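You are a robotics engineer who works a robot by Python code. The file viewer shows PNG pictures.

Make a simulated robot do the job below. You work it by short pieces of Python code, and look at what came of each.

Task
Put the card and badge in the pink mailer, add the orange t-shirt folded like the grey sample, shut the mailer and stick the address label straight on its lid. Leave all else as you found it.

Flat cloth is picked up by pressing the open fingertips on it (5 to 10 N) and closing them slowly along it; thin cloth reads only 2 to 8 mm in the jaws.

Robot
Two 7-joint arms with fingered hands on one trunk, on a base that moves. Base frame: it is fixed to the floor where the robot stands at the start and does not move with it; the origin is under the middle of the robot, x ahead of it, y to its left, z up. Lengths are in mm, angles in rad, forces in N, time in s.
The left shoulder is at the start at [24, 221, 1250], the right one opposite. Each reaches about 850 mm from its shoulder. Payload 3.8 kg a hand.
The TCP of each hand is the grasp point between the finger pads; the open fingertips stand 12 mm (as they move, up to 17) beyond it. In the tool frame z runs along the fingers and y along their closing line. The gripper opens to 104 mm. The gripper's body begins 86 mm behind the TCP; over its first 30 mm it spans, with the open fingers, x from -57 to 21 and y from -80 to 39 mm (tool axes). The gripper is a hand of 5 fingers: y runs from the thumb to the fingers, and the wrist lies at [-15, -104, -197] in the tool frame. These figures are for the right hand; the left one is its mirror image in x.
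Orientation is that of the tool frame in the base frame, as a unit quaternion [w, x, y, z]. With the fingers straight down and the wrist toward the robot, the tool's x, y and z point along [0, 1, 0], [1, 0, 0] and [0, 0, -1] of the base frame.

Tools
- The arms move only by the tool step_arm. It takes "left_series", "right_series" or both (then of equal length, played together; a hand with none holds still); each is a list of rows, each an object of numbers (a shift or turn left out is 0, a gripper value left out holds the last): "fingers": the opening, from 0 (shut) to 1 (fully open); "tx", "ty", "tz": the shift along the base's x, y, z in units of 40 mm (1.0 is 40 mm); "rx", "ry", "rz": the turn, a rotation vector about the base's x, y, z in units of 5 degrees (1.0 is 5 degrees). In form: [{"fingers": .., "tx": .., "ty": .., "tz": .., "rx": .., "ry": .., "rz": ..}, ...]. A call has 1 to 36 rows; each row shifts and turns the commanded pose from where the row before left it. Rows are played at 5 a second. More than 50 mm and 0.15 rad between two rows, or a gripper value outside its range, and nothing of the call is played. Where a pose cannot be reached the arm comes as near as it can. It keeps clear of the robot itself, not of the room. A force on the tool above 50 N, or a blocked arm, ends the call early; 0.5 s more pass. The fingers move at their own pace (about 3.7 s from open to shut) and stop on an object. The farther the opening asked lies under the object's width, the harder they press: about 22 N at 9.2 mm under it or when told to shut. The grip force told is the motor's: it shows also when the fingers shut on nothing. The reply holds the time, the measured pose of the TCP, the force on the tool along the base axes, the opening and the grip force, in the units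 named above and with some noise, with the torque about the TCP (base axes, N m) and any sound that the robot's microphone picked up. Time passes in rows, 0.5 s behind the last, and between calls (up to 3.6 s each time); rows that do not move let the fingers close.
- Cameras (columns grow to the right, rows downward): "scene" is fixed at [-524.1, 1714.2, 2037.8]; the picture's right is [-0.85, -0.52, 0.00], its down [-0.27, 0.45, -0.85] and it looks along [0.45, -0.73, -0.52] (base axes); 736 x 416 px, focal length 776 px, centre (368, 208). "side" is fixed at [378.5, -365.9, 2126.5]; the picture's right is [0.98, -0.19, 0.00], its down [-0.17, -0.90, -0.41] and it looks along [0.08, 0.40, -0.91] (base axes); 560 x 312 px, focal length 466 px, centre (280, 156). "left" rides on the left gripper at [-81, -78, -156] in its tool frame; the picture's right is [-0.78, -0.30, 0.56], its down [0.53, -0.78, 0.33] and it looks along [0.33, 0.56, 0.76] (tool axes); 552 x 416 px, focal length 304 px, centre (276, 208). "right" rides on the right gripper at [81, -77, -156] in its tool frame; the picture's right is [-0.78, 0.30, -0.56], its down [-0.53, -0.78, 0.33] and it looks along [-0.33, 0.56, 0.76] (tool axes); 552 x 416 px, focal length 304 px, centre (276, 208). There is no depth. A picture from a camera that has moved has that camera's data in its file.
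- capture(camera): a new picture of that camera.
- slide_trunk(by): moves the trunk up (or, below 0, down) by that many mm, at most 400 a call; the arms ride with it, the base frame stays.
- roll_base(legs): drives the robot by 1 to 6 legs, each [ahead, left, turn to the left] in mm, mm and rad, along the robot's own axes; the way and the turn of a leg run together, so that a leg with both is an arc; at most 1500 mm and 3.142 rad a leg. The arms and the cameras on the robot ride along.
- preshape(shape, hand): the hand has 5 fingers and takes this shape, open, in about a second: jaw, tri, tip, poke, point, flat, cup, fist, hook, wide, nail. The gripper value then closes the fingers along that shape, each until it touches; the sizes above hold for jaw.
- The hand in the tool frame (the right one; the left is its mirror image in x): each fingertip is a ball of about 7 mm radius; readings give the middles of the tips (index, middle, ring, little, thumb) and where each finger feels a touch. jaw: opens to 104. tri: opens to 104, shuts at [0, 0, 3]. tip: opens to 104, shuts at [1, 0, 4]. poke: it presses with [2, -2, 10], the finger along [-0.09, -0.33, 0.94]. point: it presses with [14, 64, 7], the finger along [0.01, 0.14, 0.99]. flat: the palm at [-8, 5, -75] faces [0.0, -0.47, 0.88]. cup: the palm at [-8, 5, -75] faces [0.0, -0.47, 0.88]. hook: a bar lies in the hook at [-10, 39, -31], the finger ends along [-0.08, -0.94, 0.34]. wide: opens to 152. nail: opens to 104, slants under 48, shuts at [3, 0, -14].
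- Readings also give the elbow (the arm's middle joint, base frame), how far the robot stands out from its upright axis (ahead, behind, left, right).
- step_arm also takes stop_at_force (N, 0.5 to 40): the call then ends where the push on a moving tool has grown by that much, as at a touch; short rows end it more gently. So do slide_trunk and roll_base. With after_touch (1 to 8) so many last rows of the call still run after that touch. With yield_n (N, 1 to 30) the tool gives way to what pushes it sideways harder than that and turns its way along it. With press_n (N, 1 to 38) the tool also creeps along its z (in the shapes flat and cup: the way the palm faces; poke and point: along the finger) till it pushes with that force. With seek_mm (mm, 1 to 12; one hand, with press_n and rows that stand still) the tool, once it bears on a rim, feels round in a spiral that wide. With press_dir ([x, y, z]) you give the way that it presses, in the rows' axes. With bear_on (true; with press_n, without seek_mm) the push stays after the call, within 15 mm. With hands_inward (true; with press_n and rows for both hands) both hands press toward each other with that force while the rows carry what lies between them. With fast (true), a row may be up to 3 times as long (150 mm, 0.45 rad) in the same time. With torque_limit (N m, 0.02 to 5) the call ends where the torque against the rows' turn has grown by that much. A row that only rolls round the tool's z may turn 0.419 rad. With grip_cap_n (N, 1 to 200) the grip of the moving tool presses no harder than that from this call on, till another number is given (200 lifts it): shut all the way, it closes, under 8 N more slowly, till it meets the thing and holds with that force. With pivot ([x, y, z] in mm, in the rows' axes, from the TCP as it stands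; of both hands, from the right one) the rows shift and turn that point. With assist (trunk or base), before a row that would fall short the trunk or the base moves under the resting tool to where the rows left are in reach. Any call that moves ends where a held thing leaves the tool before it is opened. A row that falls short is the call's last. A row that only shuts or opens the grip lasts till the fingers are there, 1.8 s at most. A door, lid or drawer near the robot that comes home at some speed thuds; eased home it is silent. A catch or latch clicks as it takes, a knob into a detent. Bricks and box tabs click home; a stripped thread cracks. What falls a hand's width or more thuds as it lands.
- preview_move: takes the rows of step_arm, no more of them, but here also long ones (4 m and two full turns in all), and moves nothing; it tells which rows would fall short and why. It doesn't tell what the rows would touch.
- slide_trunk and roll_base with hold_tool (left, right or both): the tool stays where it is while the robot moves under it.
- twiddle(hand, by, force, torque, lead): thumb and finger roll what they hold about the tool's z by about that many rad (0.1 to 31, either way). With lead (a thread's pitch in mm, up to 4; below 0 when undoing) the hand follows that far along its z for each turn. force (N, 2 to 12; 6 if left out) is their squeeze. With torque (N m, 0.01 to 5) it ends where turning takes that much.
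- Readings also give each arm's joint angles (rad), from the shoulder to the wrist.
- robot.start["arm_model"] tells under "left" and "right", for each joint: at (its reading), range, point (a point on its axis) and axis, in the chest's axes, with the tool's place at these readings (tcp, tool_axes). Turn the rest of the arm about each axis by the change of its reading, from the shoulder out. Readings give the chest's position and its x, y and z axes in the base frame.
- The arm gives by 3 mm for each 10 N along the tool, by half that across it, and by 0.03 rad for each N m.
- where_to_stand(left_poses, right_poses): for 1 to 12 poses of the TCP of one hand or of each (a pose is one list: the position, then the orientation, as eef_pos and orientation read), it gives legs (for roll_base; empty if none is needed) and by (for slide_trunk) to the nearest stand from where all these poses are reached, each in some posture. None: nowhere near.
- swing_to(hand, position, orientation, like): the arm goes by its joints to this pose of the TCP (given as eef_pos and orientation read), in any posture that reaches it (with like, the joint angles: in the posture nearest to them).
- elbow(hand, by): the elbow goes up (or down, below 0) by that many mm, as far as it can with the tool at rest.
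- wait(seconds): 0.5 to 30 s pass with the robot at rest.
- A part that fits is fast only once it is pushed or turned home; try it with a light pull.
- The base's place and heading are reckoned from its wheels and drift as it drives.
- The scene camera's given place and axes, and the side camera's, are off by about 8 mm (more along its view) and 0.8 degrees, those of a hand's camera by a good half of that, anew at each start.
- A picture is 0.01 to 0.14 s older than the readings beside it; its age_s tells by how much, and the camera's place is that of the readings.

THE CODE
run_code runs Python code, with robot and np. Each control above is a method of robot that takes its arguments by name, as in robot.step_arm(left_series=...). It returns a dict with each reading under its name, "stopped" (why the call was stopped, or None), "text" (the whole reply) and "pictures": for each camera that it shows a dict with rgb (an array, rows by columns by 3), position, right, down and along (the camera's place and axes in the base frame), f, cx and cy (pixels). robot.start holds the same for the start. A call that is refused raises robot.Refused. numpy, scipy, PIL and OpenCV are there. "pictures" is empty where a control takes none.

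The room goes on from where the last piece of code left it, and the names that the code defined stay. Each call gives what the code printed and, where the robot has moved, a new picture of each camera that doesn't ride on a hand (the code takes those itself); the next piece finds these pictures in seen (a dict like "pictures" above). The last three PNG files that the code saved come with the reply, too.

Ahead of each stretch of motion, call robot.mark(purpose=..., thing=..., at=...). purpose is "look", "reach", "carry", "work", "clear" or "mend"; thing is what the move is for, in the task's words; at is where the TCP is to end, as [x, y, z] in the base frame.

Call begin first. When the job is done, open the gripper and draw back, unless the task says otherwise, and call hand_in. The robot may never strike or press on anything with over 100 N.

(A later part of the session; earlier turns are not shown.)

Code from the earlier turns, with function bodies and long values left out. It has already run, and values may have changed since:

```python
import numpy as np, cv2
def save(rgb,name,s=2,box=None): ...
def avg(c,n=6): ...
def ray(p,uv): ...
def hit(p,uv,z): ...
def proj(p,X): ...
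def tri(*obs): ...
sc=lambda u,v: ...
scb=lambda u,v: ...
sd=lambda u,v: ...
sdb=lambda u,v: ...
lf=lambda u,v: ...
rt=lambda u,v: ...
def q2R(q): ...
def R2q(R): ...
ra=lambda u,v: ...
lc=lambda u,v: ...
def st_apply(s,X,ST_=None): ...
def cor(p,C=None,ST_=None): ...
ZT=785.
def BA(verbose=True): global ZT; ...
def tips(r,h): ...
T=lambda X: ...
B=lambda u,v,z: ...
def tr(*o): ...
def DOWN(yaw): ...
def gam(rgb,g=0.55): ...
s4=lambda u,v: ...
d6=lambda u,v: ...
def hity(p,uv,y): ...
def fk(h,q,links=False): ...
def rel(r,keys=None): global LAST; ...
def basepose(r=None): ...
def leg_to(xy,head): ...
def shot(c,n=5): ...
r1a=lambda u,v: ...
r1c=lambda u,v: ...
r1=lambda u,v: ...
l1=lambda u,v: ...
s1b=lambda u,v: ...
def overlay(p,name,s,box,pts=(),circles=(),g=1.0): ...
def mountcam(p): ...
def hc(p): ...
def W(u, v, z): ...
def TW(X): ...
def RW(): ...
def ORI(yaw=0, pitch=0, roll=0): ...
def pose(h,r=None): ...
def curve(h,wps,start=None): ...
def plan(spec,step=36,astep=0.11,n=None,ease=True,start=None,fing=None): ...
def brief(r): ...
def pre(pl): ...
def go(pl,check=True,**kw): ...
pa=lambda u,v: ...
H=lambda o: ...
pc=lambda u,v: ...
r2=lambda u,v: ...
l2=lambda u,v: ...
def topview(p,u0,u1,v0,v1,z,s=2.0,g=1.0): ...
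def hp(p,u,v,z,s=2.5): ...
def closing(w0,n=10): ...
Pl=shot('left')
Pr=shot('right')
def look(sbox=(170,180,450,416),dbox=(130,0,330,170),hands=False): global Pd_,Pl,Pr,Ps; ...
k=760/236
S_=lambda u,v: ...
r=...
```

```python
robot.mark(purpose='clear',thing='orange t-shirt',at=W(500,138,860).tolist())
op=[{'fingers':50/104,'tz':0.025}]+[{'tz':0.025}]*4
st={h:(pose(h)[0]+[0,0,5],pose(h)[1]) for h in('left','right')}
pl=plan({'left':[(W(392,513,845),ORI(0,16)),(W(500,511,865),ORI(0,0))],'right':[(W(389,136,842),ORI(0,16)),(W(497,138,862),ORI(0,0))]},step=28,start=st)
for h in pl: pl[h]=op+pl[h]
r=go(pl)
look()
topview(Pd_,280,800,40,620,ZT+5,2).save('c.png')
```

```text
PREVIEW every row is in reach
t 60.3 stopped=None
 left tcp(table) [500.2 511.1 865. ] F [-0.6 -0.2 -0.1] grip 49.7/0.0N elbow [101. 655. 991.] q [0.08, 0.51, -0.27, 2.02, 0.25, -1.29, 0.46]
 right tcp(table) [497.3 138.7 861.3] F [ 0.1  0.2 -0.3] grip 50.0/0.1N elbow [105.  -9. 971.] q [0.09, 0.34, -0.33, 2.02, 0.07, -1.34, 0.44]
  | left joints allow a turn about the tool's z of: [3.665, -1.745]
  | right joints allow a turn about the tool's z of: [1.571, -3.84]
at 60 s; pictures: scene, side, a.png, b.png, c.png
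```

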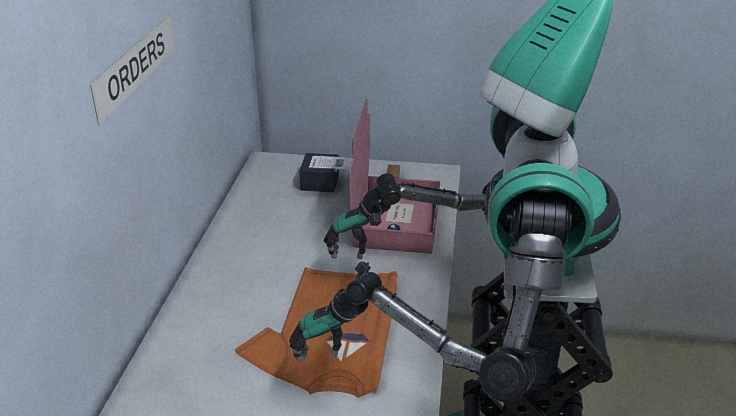

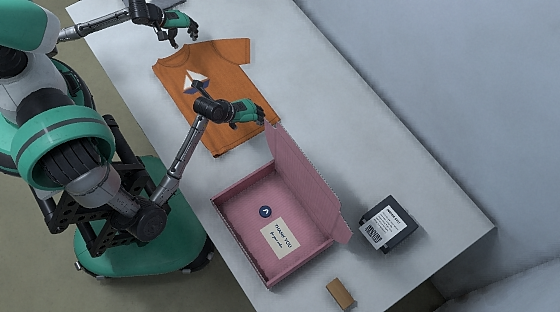

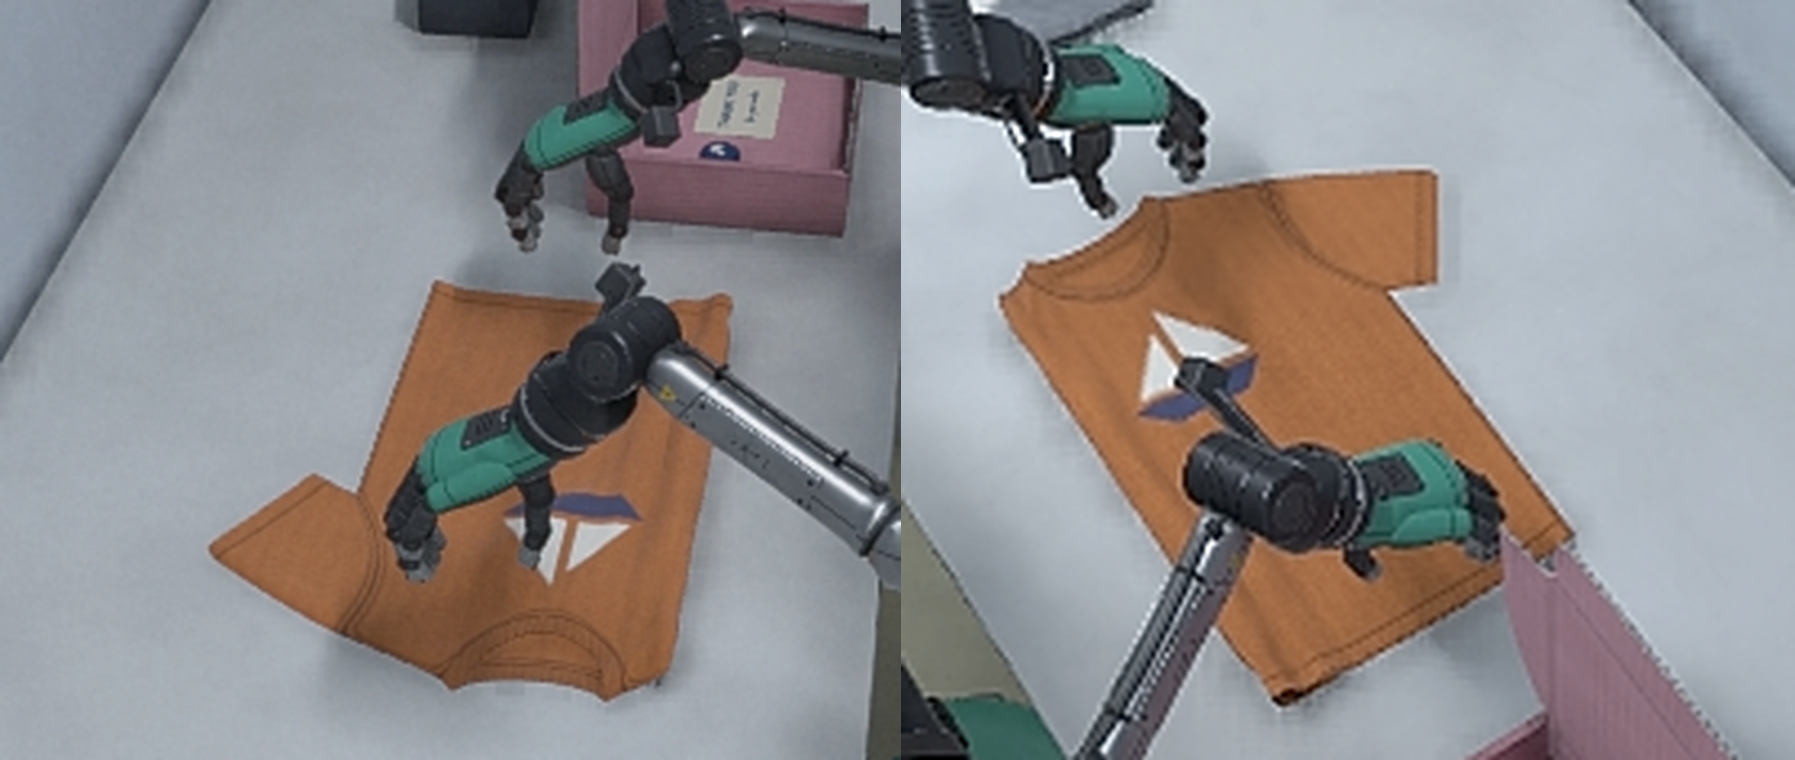

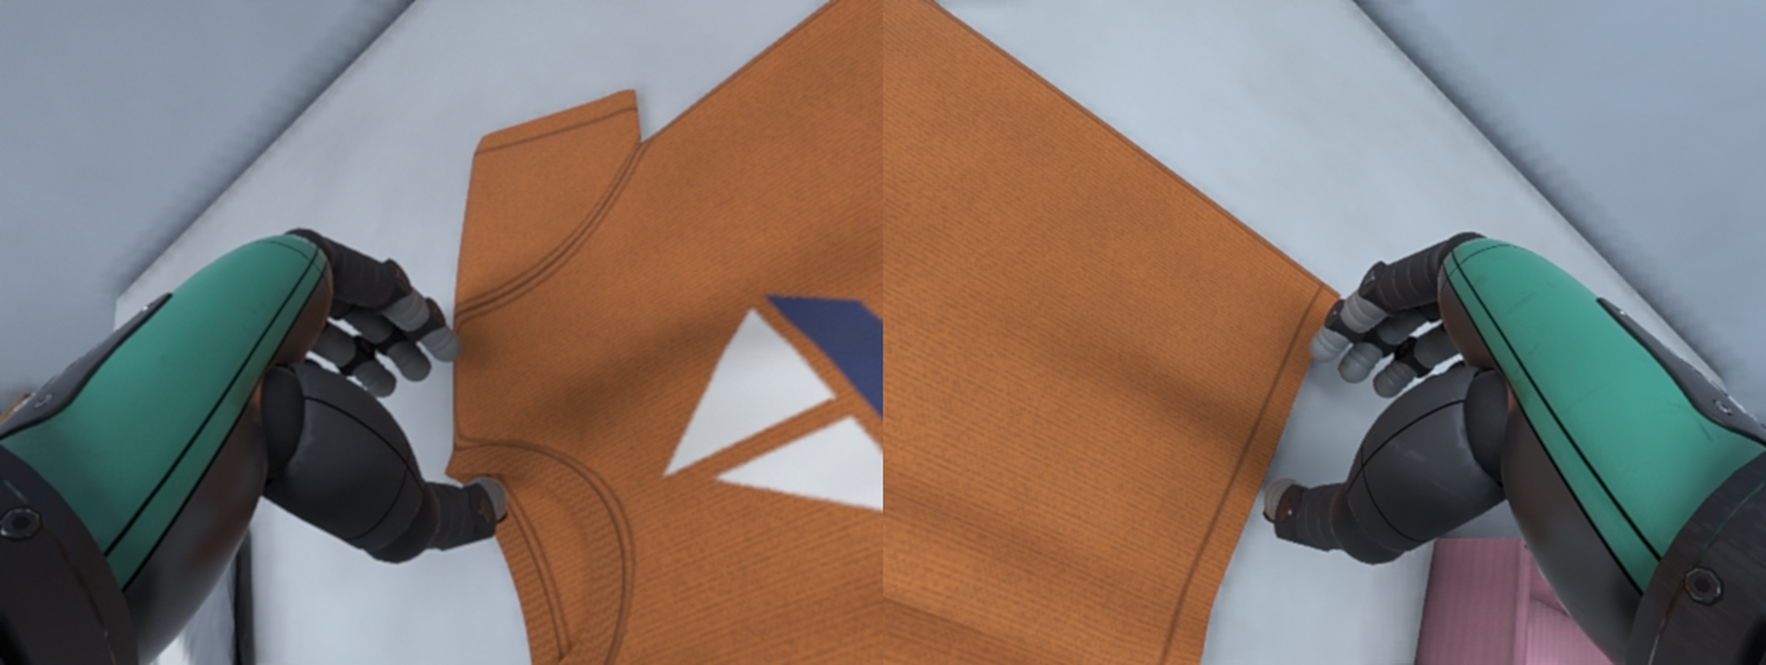

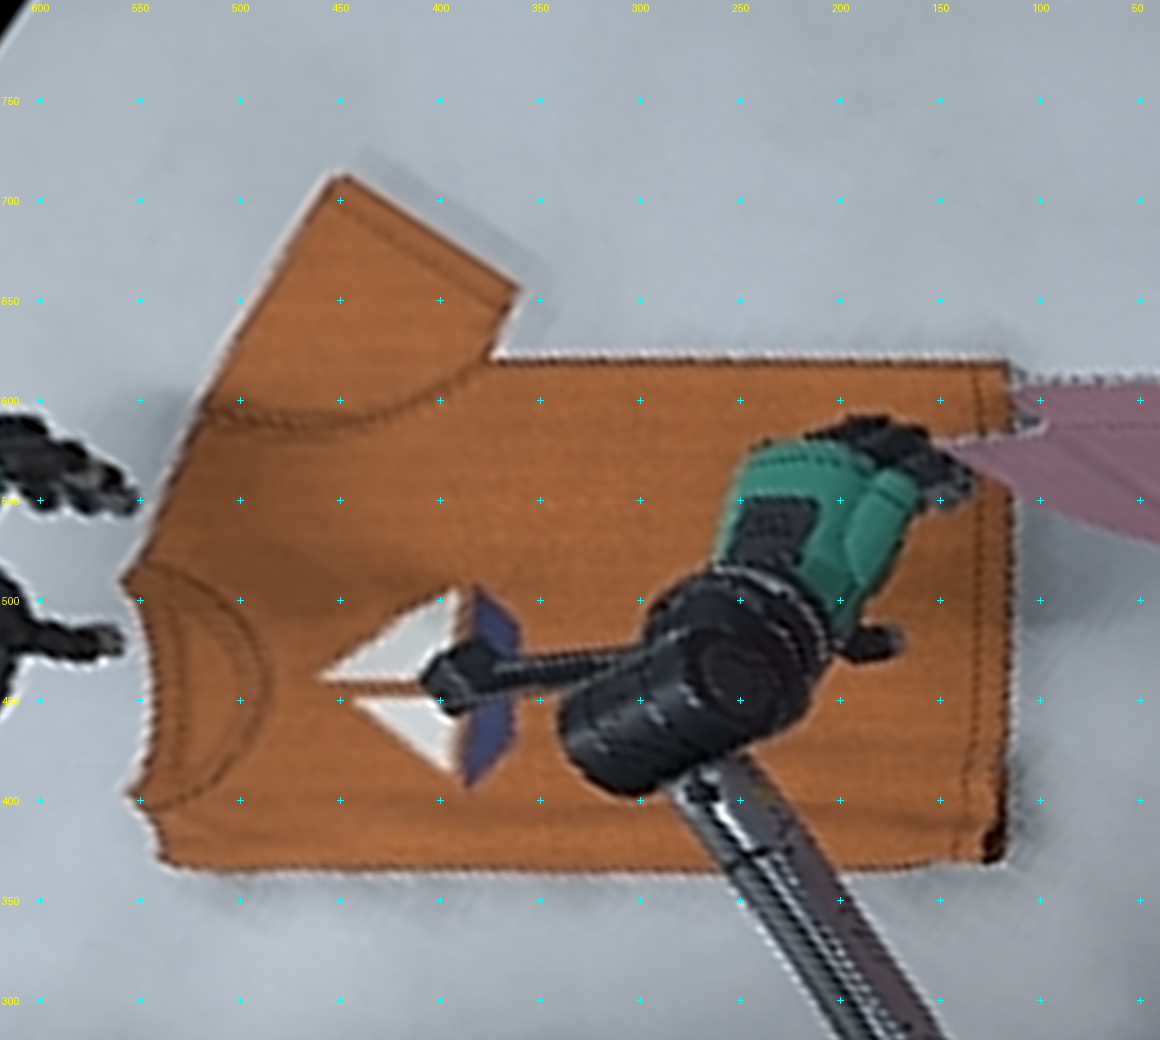

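```python
robot.mark(purpose='reach',thing='orange t-shirt',at=W(545,139,793).tolist())
go(plan({'left':[(W(544,509,822),ORI(0)),(W(548,508,796.5),ORI(0))],'right':[(W(541,139,819),ORI(0)),(W(545,139,793.5),ORI(0))]},step=22))
r=go({'left_series':[{}]*5,'right_series':[{}]*5},check=False,press_n=7)
def closing2(w0,shift,n=10):
    d=RW()@np.array(shift,float)/40/n
    return [{'fingers':float(max(0,w0*(1-(i+1)/n))/104),'tx':float(d[0]),'ty':float(d[1])} for i in range(n)]+[{},{},{}]
if min(r['left_wrist_force'][2],r['right_wrist_force'][2])>4.5:
    robot.mark(purpose='work',thing='orange t-shirt',at=W(523,139,793).tolist())
    r=go({'left_series':closing2(49,[-22,0,0],12),'right_series':closing2(49,[-22,0,0],12)},check=False,press_n=7)
look()
```

```text
PREVIEW every row is in reach
t 61.8 stopped=None
 left tcp(table) [548.7 507.6 796.9] F [-0.2 -0.5  0. ] grip 49.7/0.1N elbow [132. 629. 985.] q [0.2, 0.41, -0.35, 1.69, 0.19, -1.08, 0.42]
 right tcp(table) [545.8 139.3 794. ] F [ 0.2  0.1 -0.2] grip 50.0/0.0N elbow [134.   8. 972.] q [0.19, 0.27, -0.36, 1.69, 0.05, -1.12, 0.43]
  | left joints allow a turn about the tool's z of: [2.269, -2.443]
  | right joints allow a turn about the tool's z of: [2.443, -2.443]
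t 63.1 stopped=None
 left tcp(table) [548.9 507.8 795.2] F [-0.9 -0.1  7. ] grip 50.0/0.1N elbow [133. 627. 985.] q [0.2, 0.41, -0.35, 1.68, 0.18, -1.07, 0.42]
 right tcp(table) [545.8 138.9 791.4] F [ 0.2 -0.1  7.5] grip 50.4/0.1N elbow [134.   9. 972.] q [0.19, 0.27, -0.36, 1.68, 0.05, -1.11, 0.43]
  | left_mean force: [-0.52, -0.46, 5.38]
  | right_mean force: [0.04, -0.19, 5.45]
  | left joints allow a turn about the tool's z of: [2.269, -2.443]
  | right joints allow a turn about the tool's z of: [2.269, -2.269]
t 66.6 stopped=None
 left tcp(table) [527.8 508.  794.8] F [ 1.5 -1.9  7.4] grip 6.3/21.9N elbow [111. 634. 983.] q [0.12, 0.44, -0.34, 1.76, 0.17, -1.07, 0.44]
 right tcp(table) [524.8 138.3 791.3] F [ 1.2 -1.2  8.4] grip 7.7/21.8N elbow [113.   4. 969.] q [0.11, 0.29, -0.36, 1.76, 0.03, -1.11, 0.45]
  | left_mean force: [1.52, 0.26, 8.05]
  | right_mean force: [1.52, -0.16, 8.21]
  | left joints allow a turn about the tool's z of: [3.142, -2.967]
  | right joints allow a turn about the tool's z of: [1.396, -2.967]
at 67 s; pictures: scene, side, a.png, b.png
```

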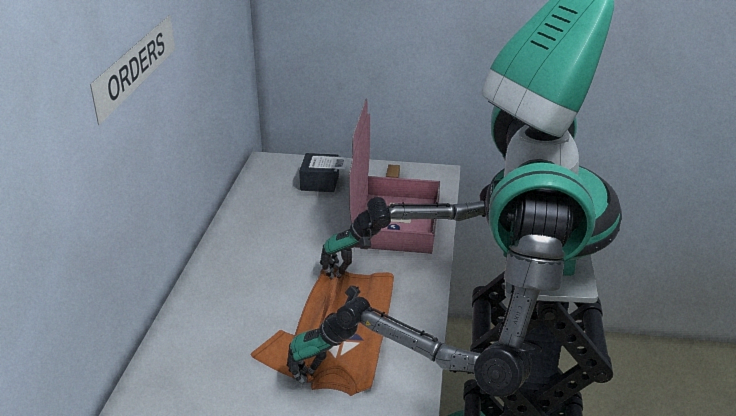

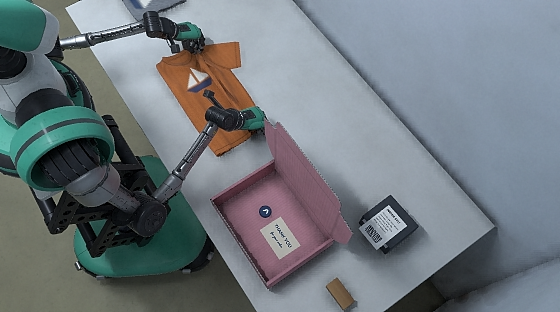

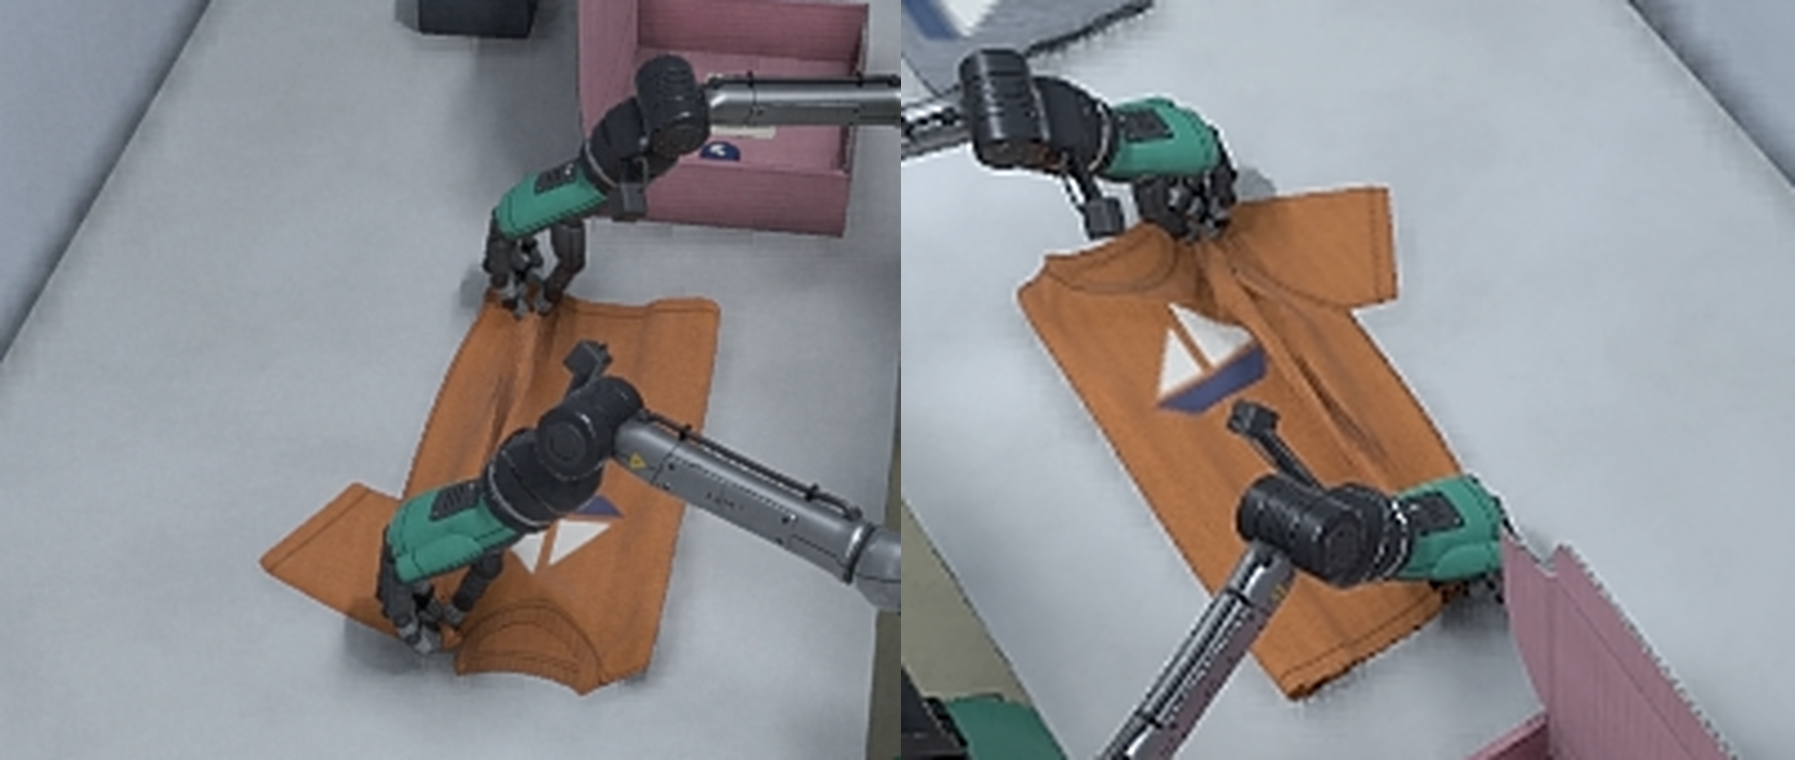

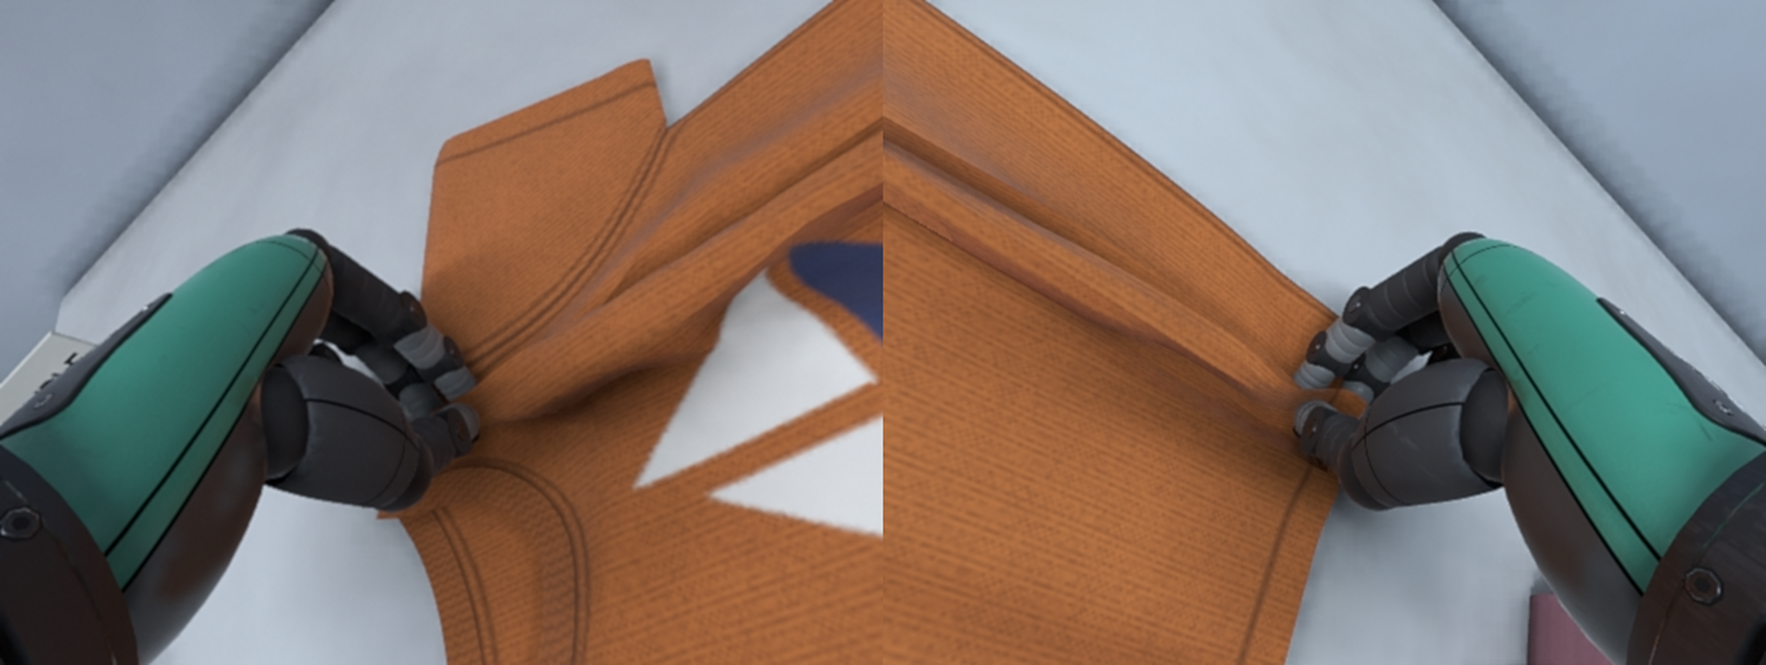

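```python
topview(Pd_,320,720,60,600,ZT+5,2.5).save('a.png')
```

```text
at 67 s; pictures: a.png
```

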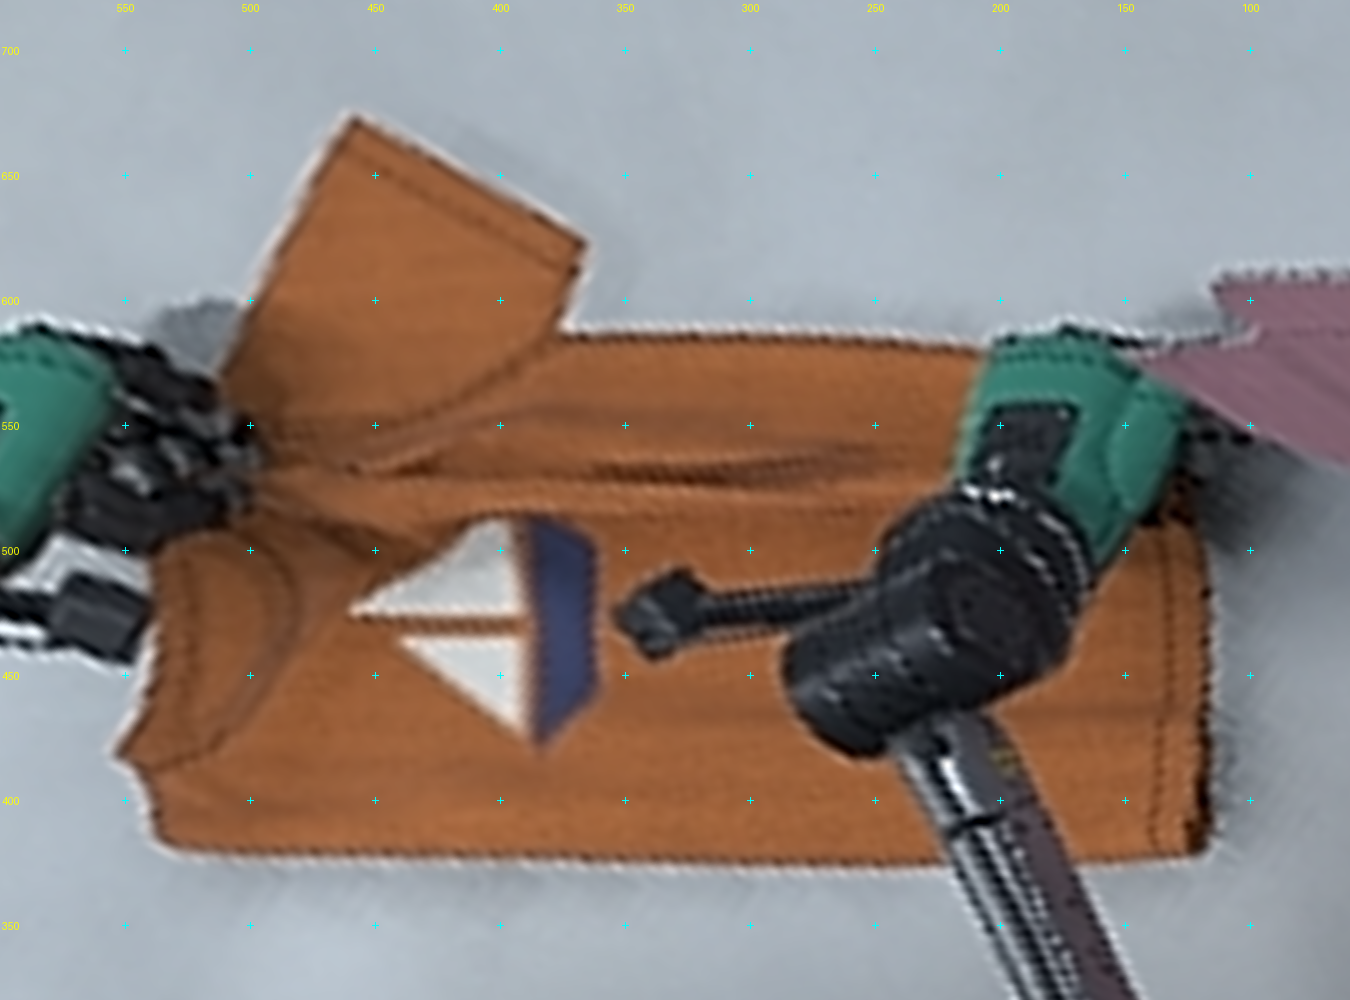

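```python
robot.mark(purpose='work',thing='orange t-shirt',at=W(385,136,947).tolist())
r=go(plan({'left':[(W(514,509,825),ORI(0)),(W(462,511,884),ORI(0)),(W(389,511,951),ORI(0))],'right':[(W(511,138,822),ORI(0)),(W(459,136,881),ORI(0)),(W(386,136,948),ORI(0))]},step=20))
look()
```

```text
PREVIEW left hand would fall short: row 12 (row 12: joint 4 at its end (1 is at the shoulder); short by 7.0 mm and 0.0 rad; the last pose is in reach with the trunk moved by 50.0 mm; with assist the robot looks for a place from which the rows are in reach)
right hand would fall short: row 12 (row 12: joint 4 at its end (1 is at the shoulder); short by 6.0 mm and 0.0 rad; the last pose is in reach with the trunk moved by 50.0 mm; with assist the robot looks for a place from which the rows are in reach)
NOT RUN
at 67 s; pictures: scene, side, a.png, b.png
```

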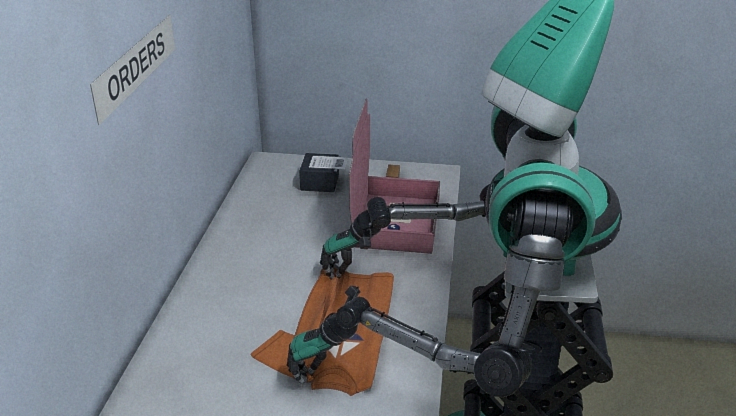

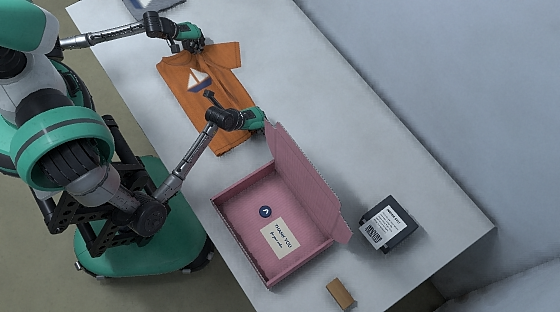

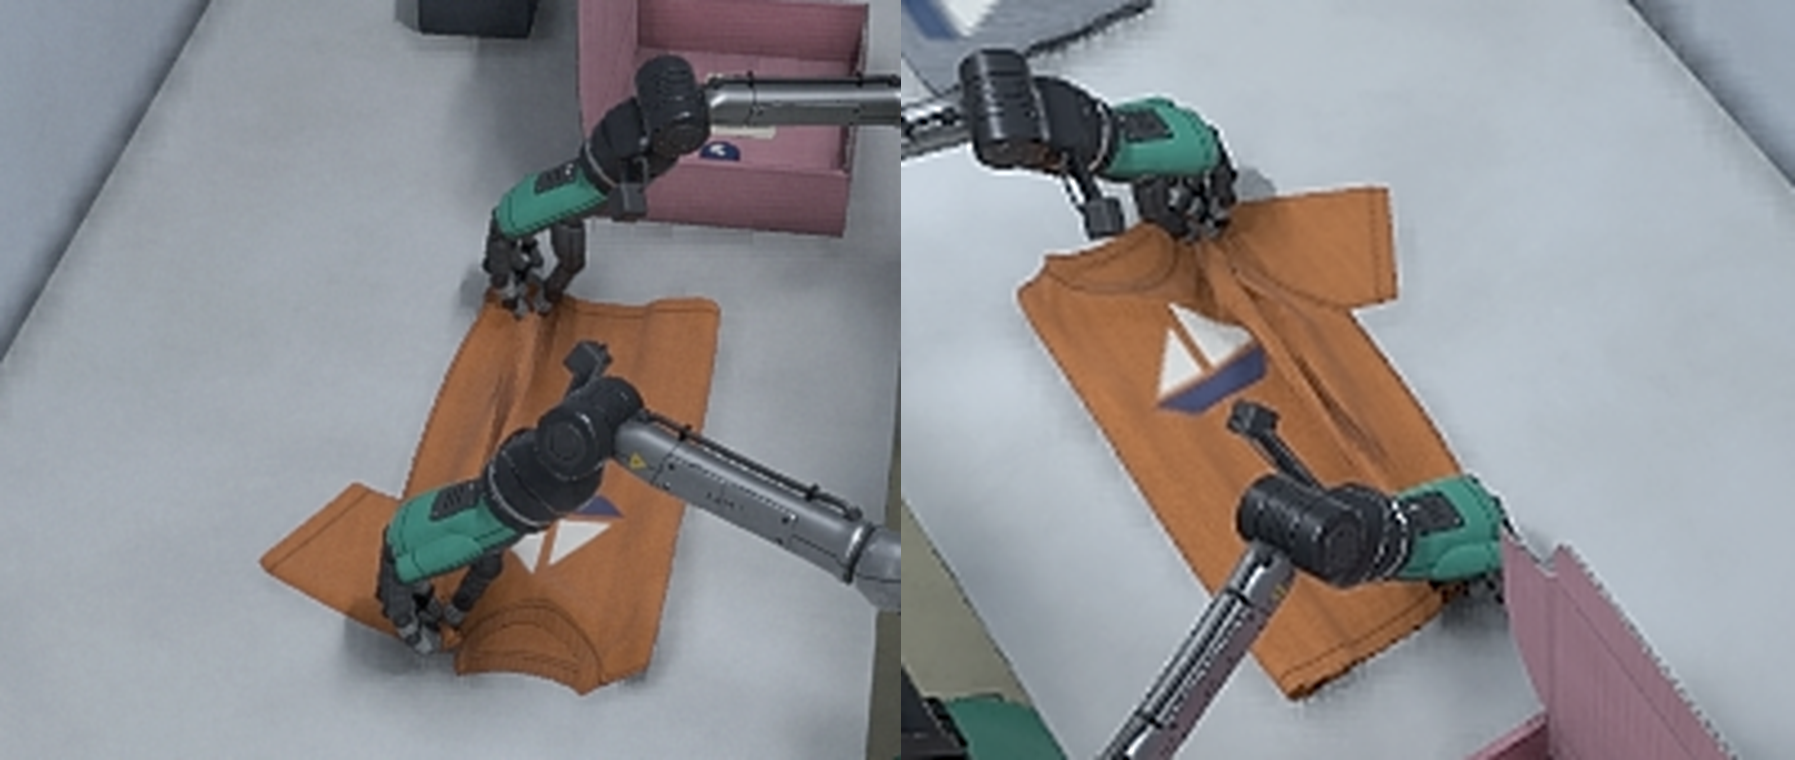

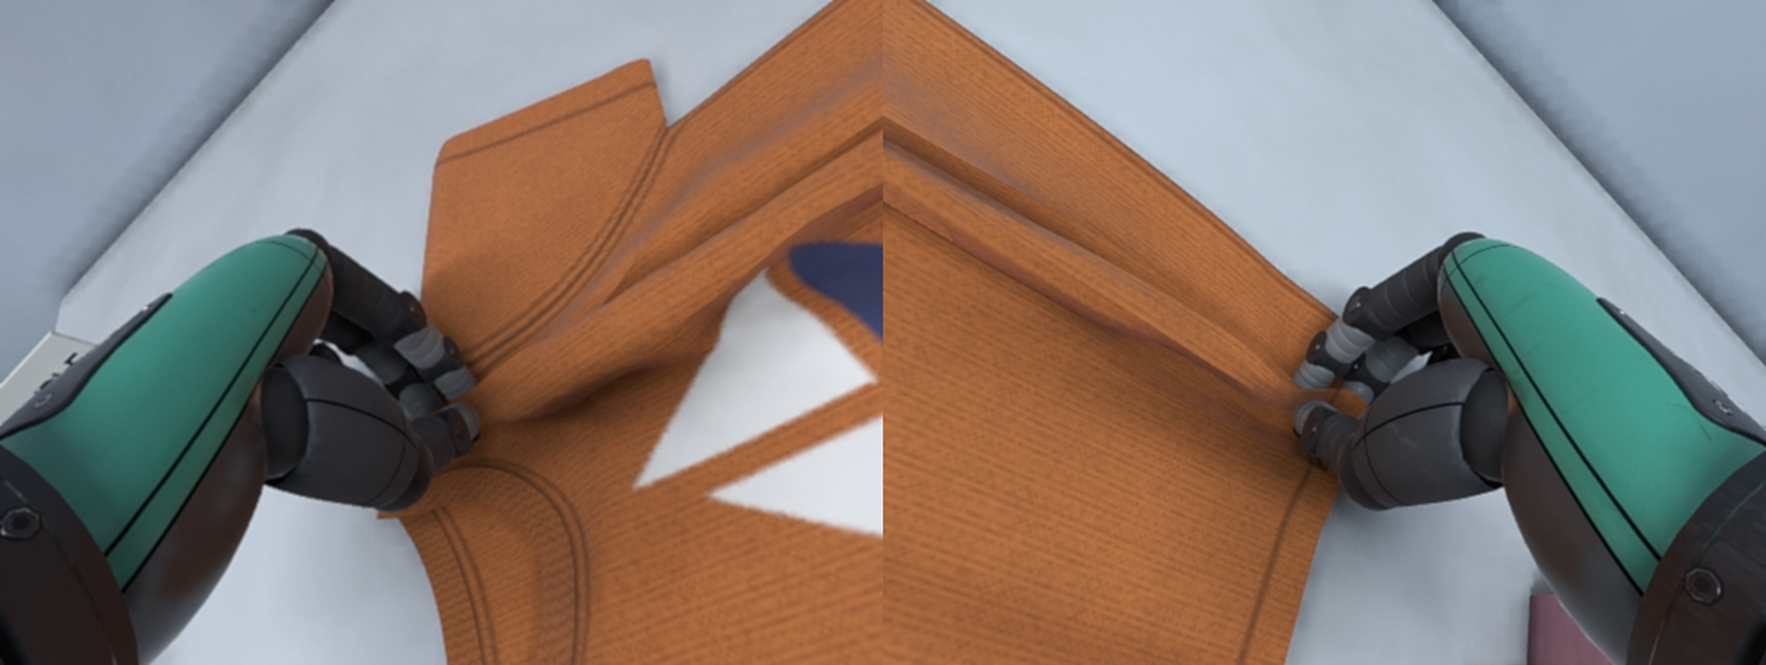

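```python
r=go(plan({'left':[(W(514,509,825),ORI(0,-1)),(W(462,511,884),ORI(0,-4)),(W(391,511,951),ORI(0,-7))],'right':[(W(511,138,822),ORI(0,-1)),(W(459,136,881),ORI(0,-4)),(W(388,136,948),ORI(0,-7))]},step=20))
look()
```

```text
PREVIEW every row is in reach
t 70.0 stopped=None
 left tcp(table) [389.5 511.1 946.5] F [-0.5 -0.8 -0.4] grip 2.4/22.4N elbow [  63.  681. 1004.] q [-0.08, 0.6, -0.12, 2.47, 0.39, -1.68, 0.52]
 right tcp(table) [386.2 136.7 943. ] F [ 0.5  0.8 -0.5] grip 5.9/22.0N elbow [ 72. -20. 972.] q [-0.04, 0.37, -0.26, 2.47, 0.14, -1.78, 0.47]
  | left joints allow a turn about the tool's z of: [4.014, -0.524]
  | right joints allow a turn about the tool's z of: [0.698, -4.189]
at 71 s; pictures: scene, side, a.png, b.png
```

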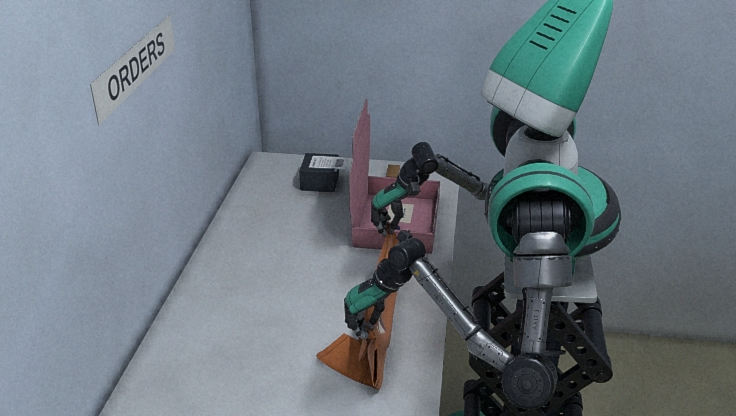

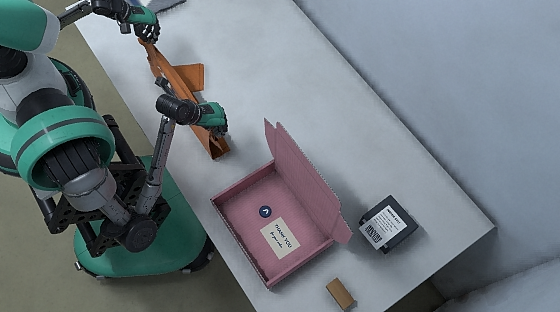

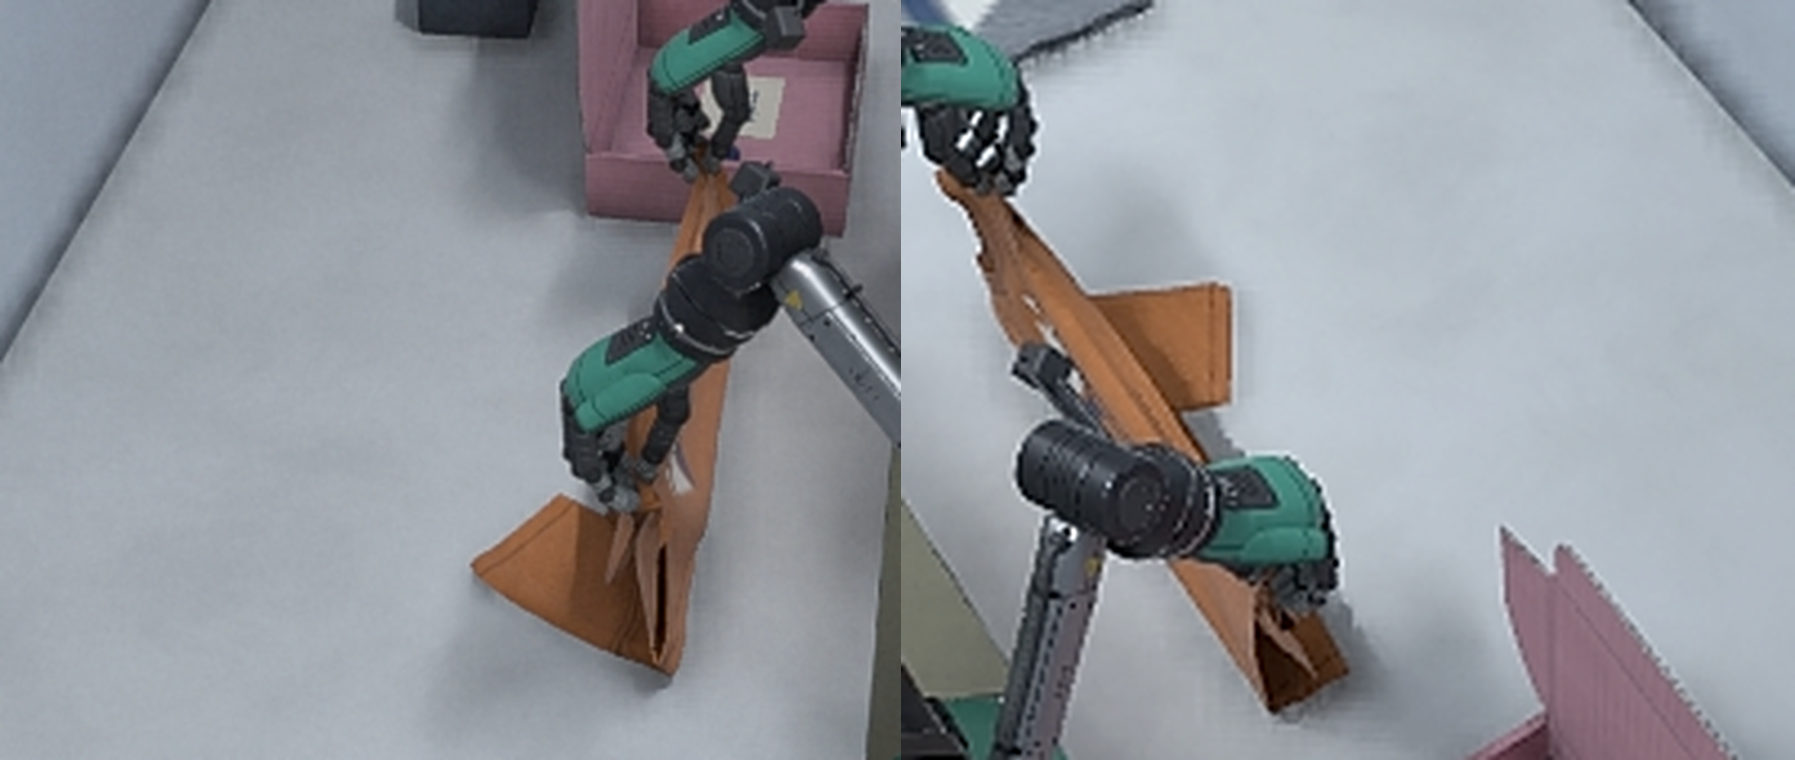

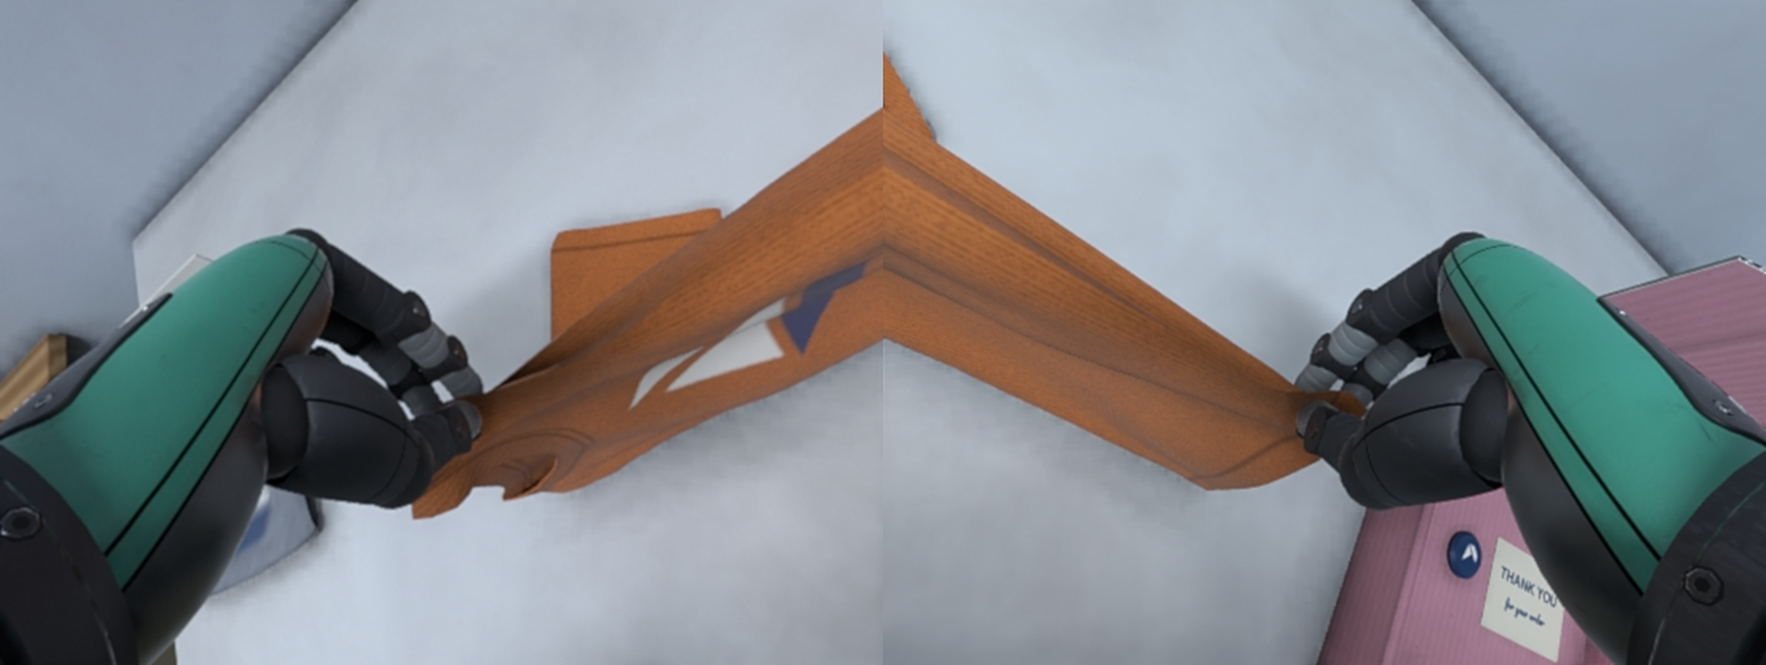

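```python
save(gam(Ps['rgb'],0.7),'a.png',10,box=(305,295,420,400))
save(gam(Pd_['rgb'],0.7),'b.png',9,box=(130,25,250,170))
for z in (790,800,810,820,830): print(z,T(hit(cor(Ps),(170+610/k,180+583/k),z)))
topview(Pd_,320,600,60,600,ZT+3,2.5).save('c.png')
```

```text
790 [419.1 456.7 790. ]
800 [417.5 467.3 800. ]
810 [415.8 477.9 810. ]
820 [414.1 488.5 820. ]
830 [412.5 499.2 830. ]
at 71 s; pictures: a.png, b.png, c.png
```

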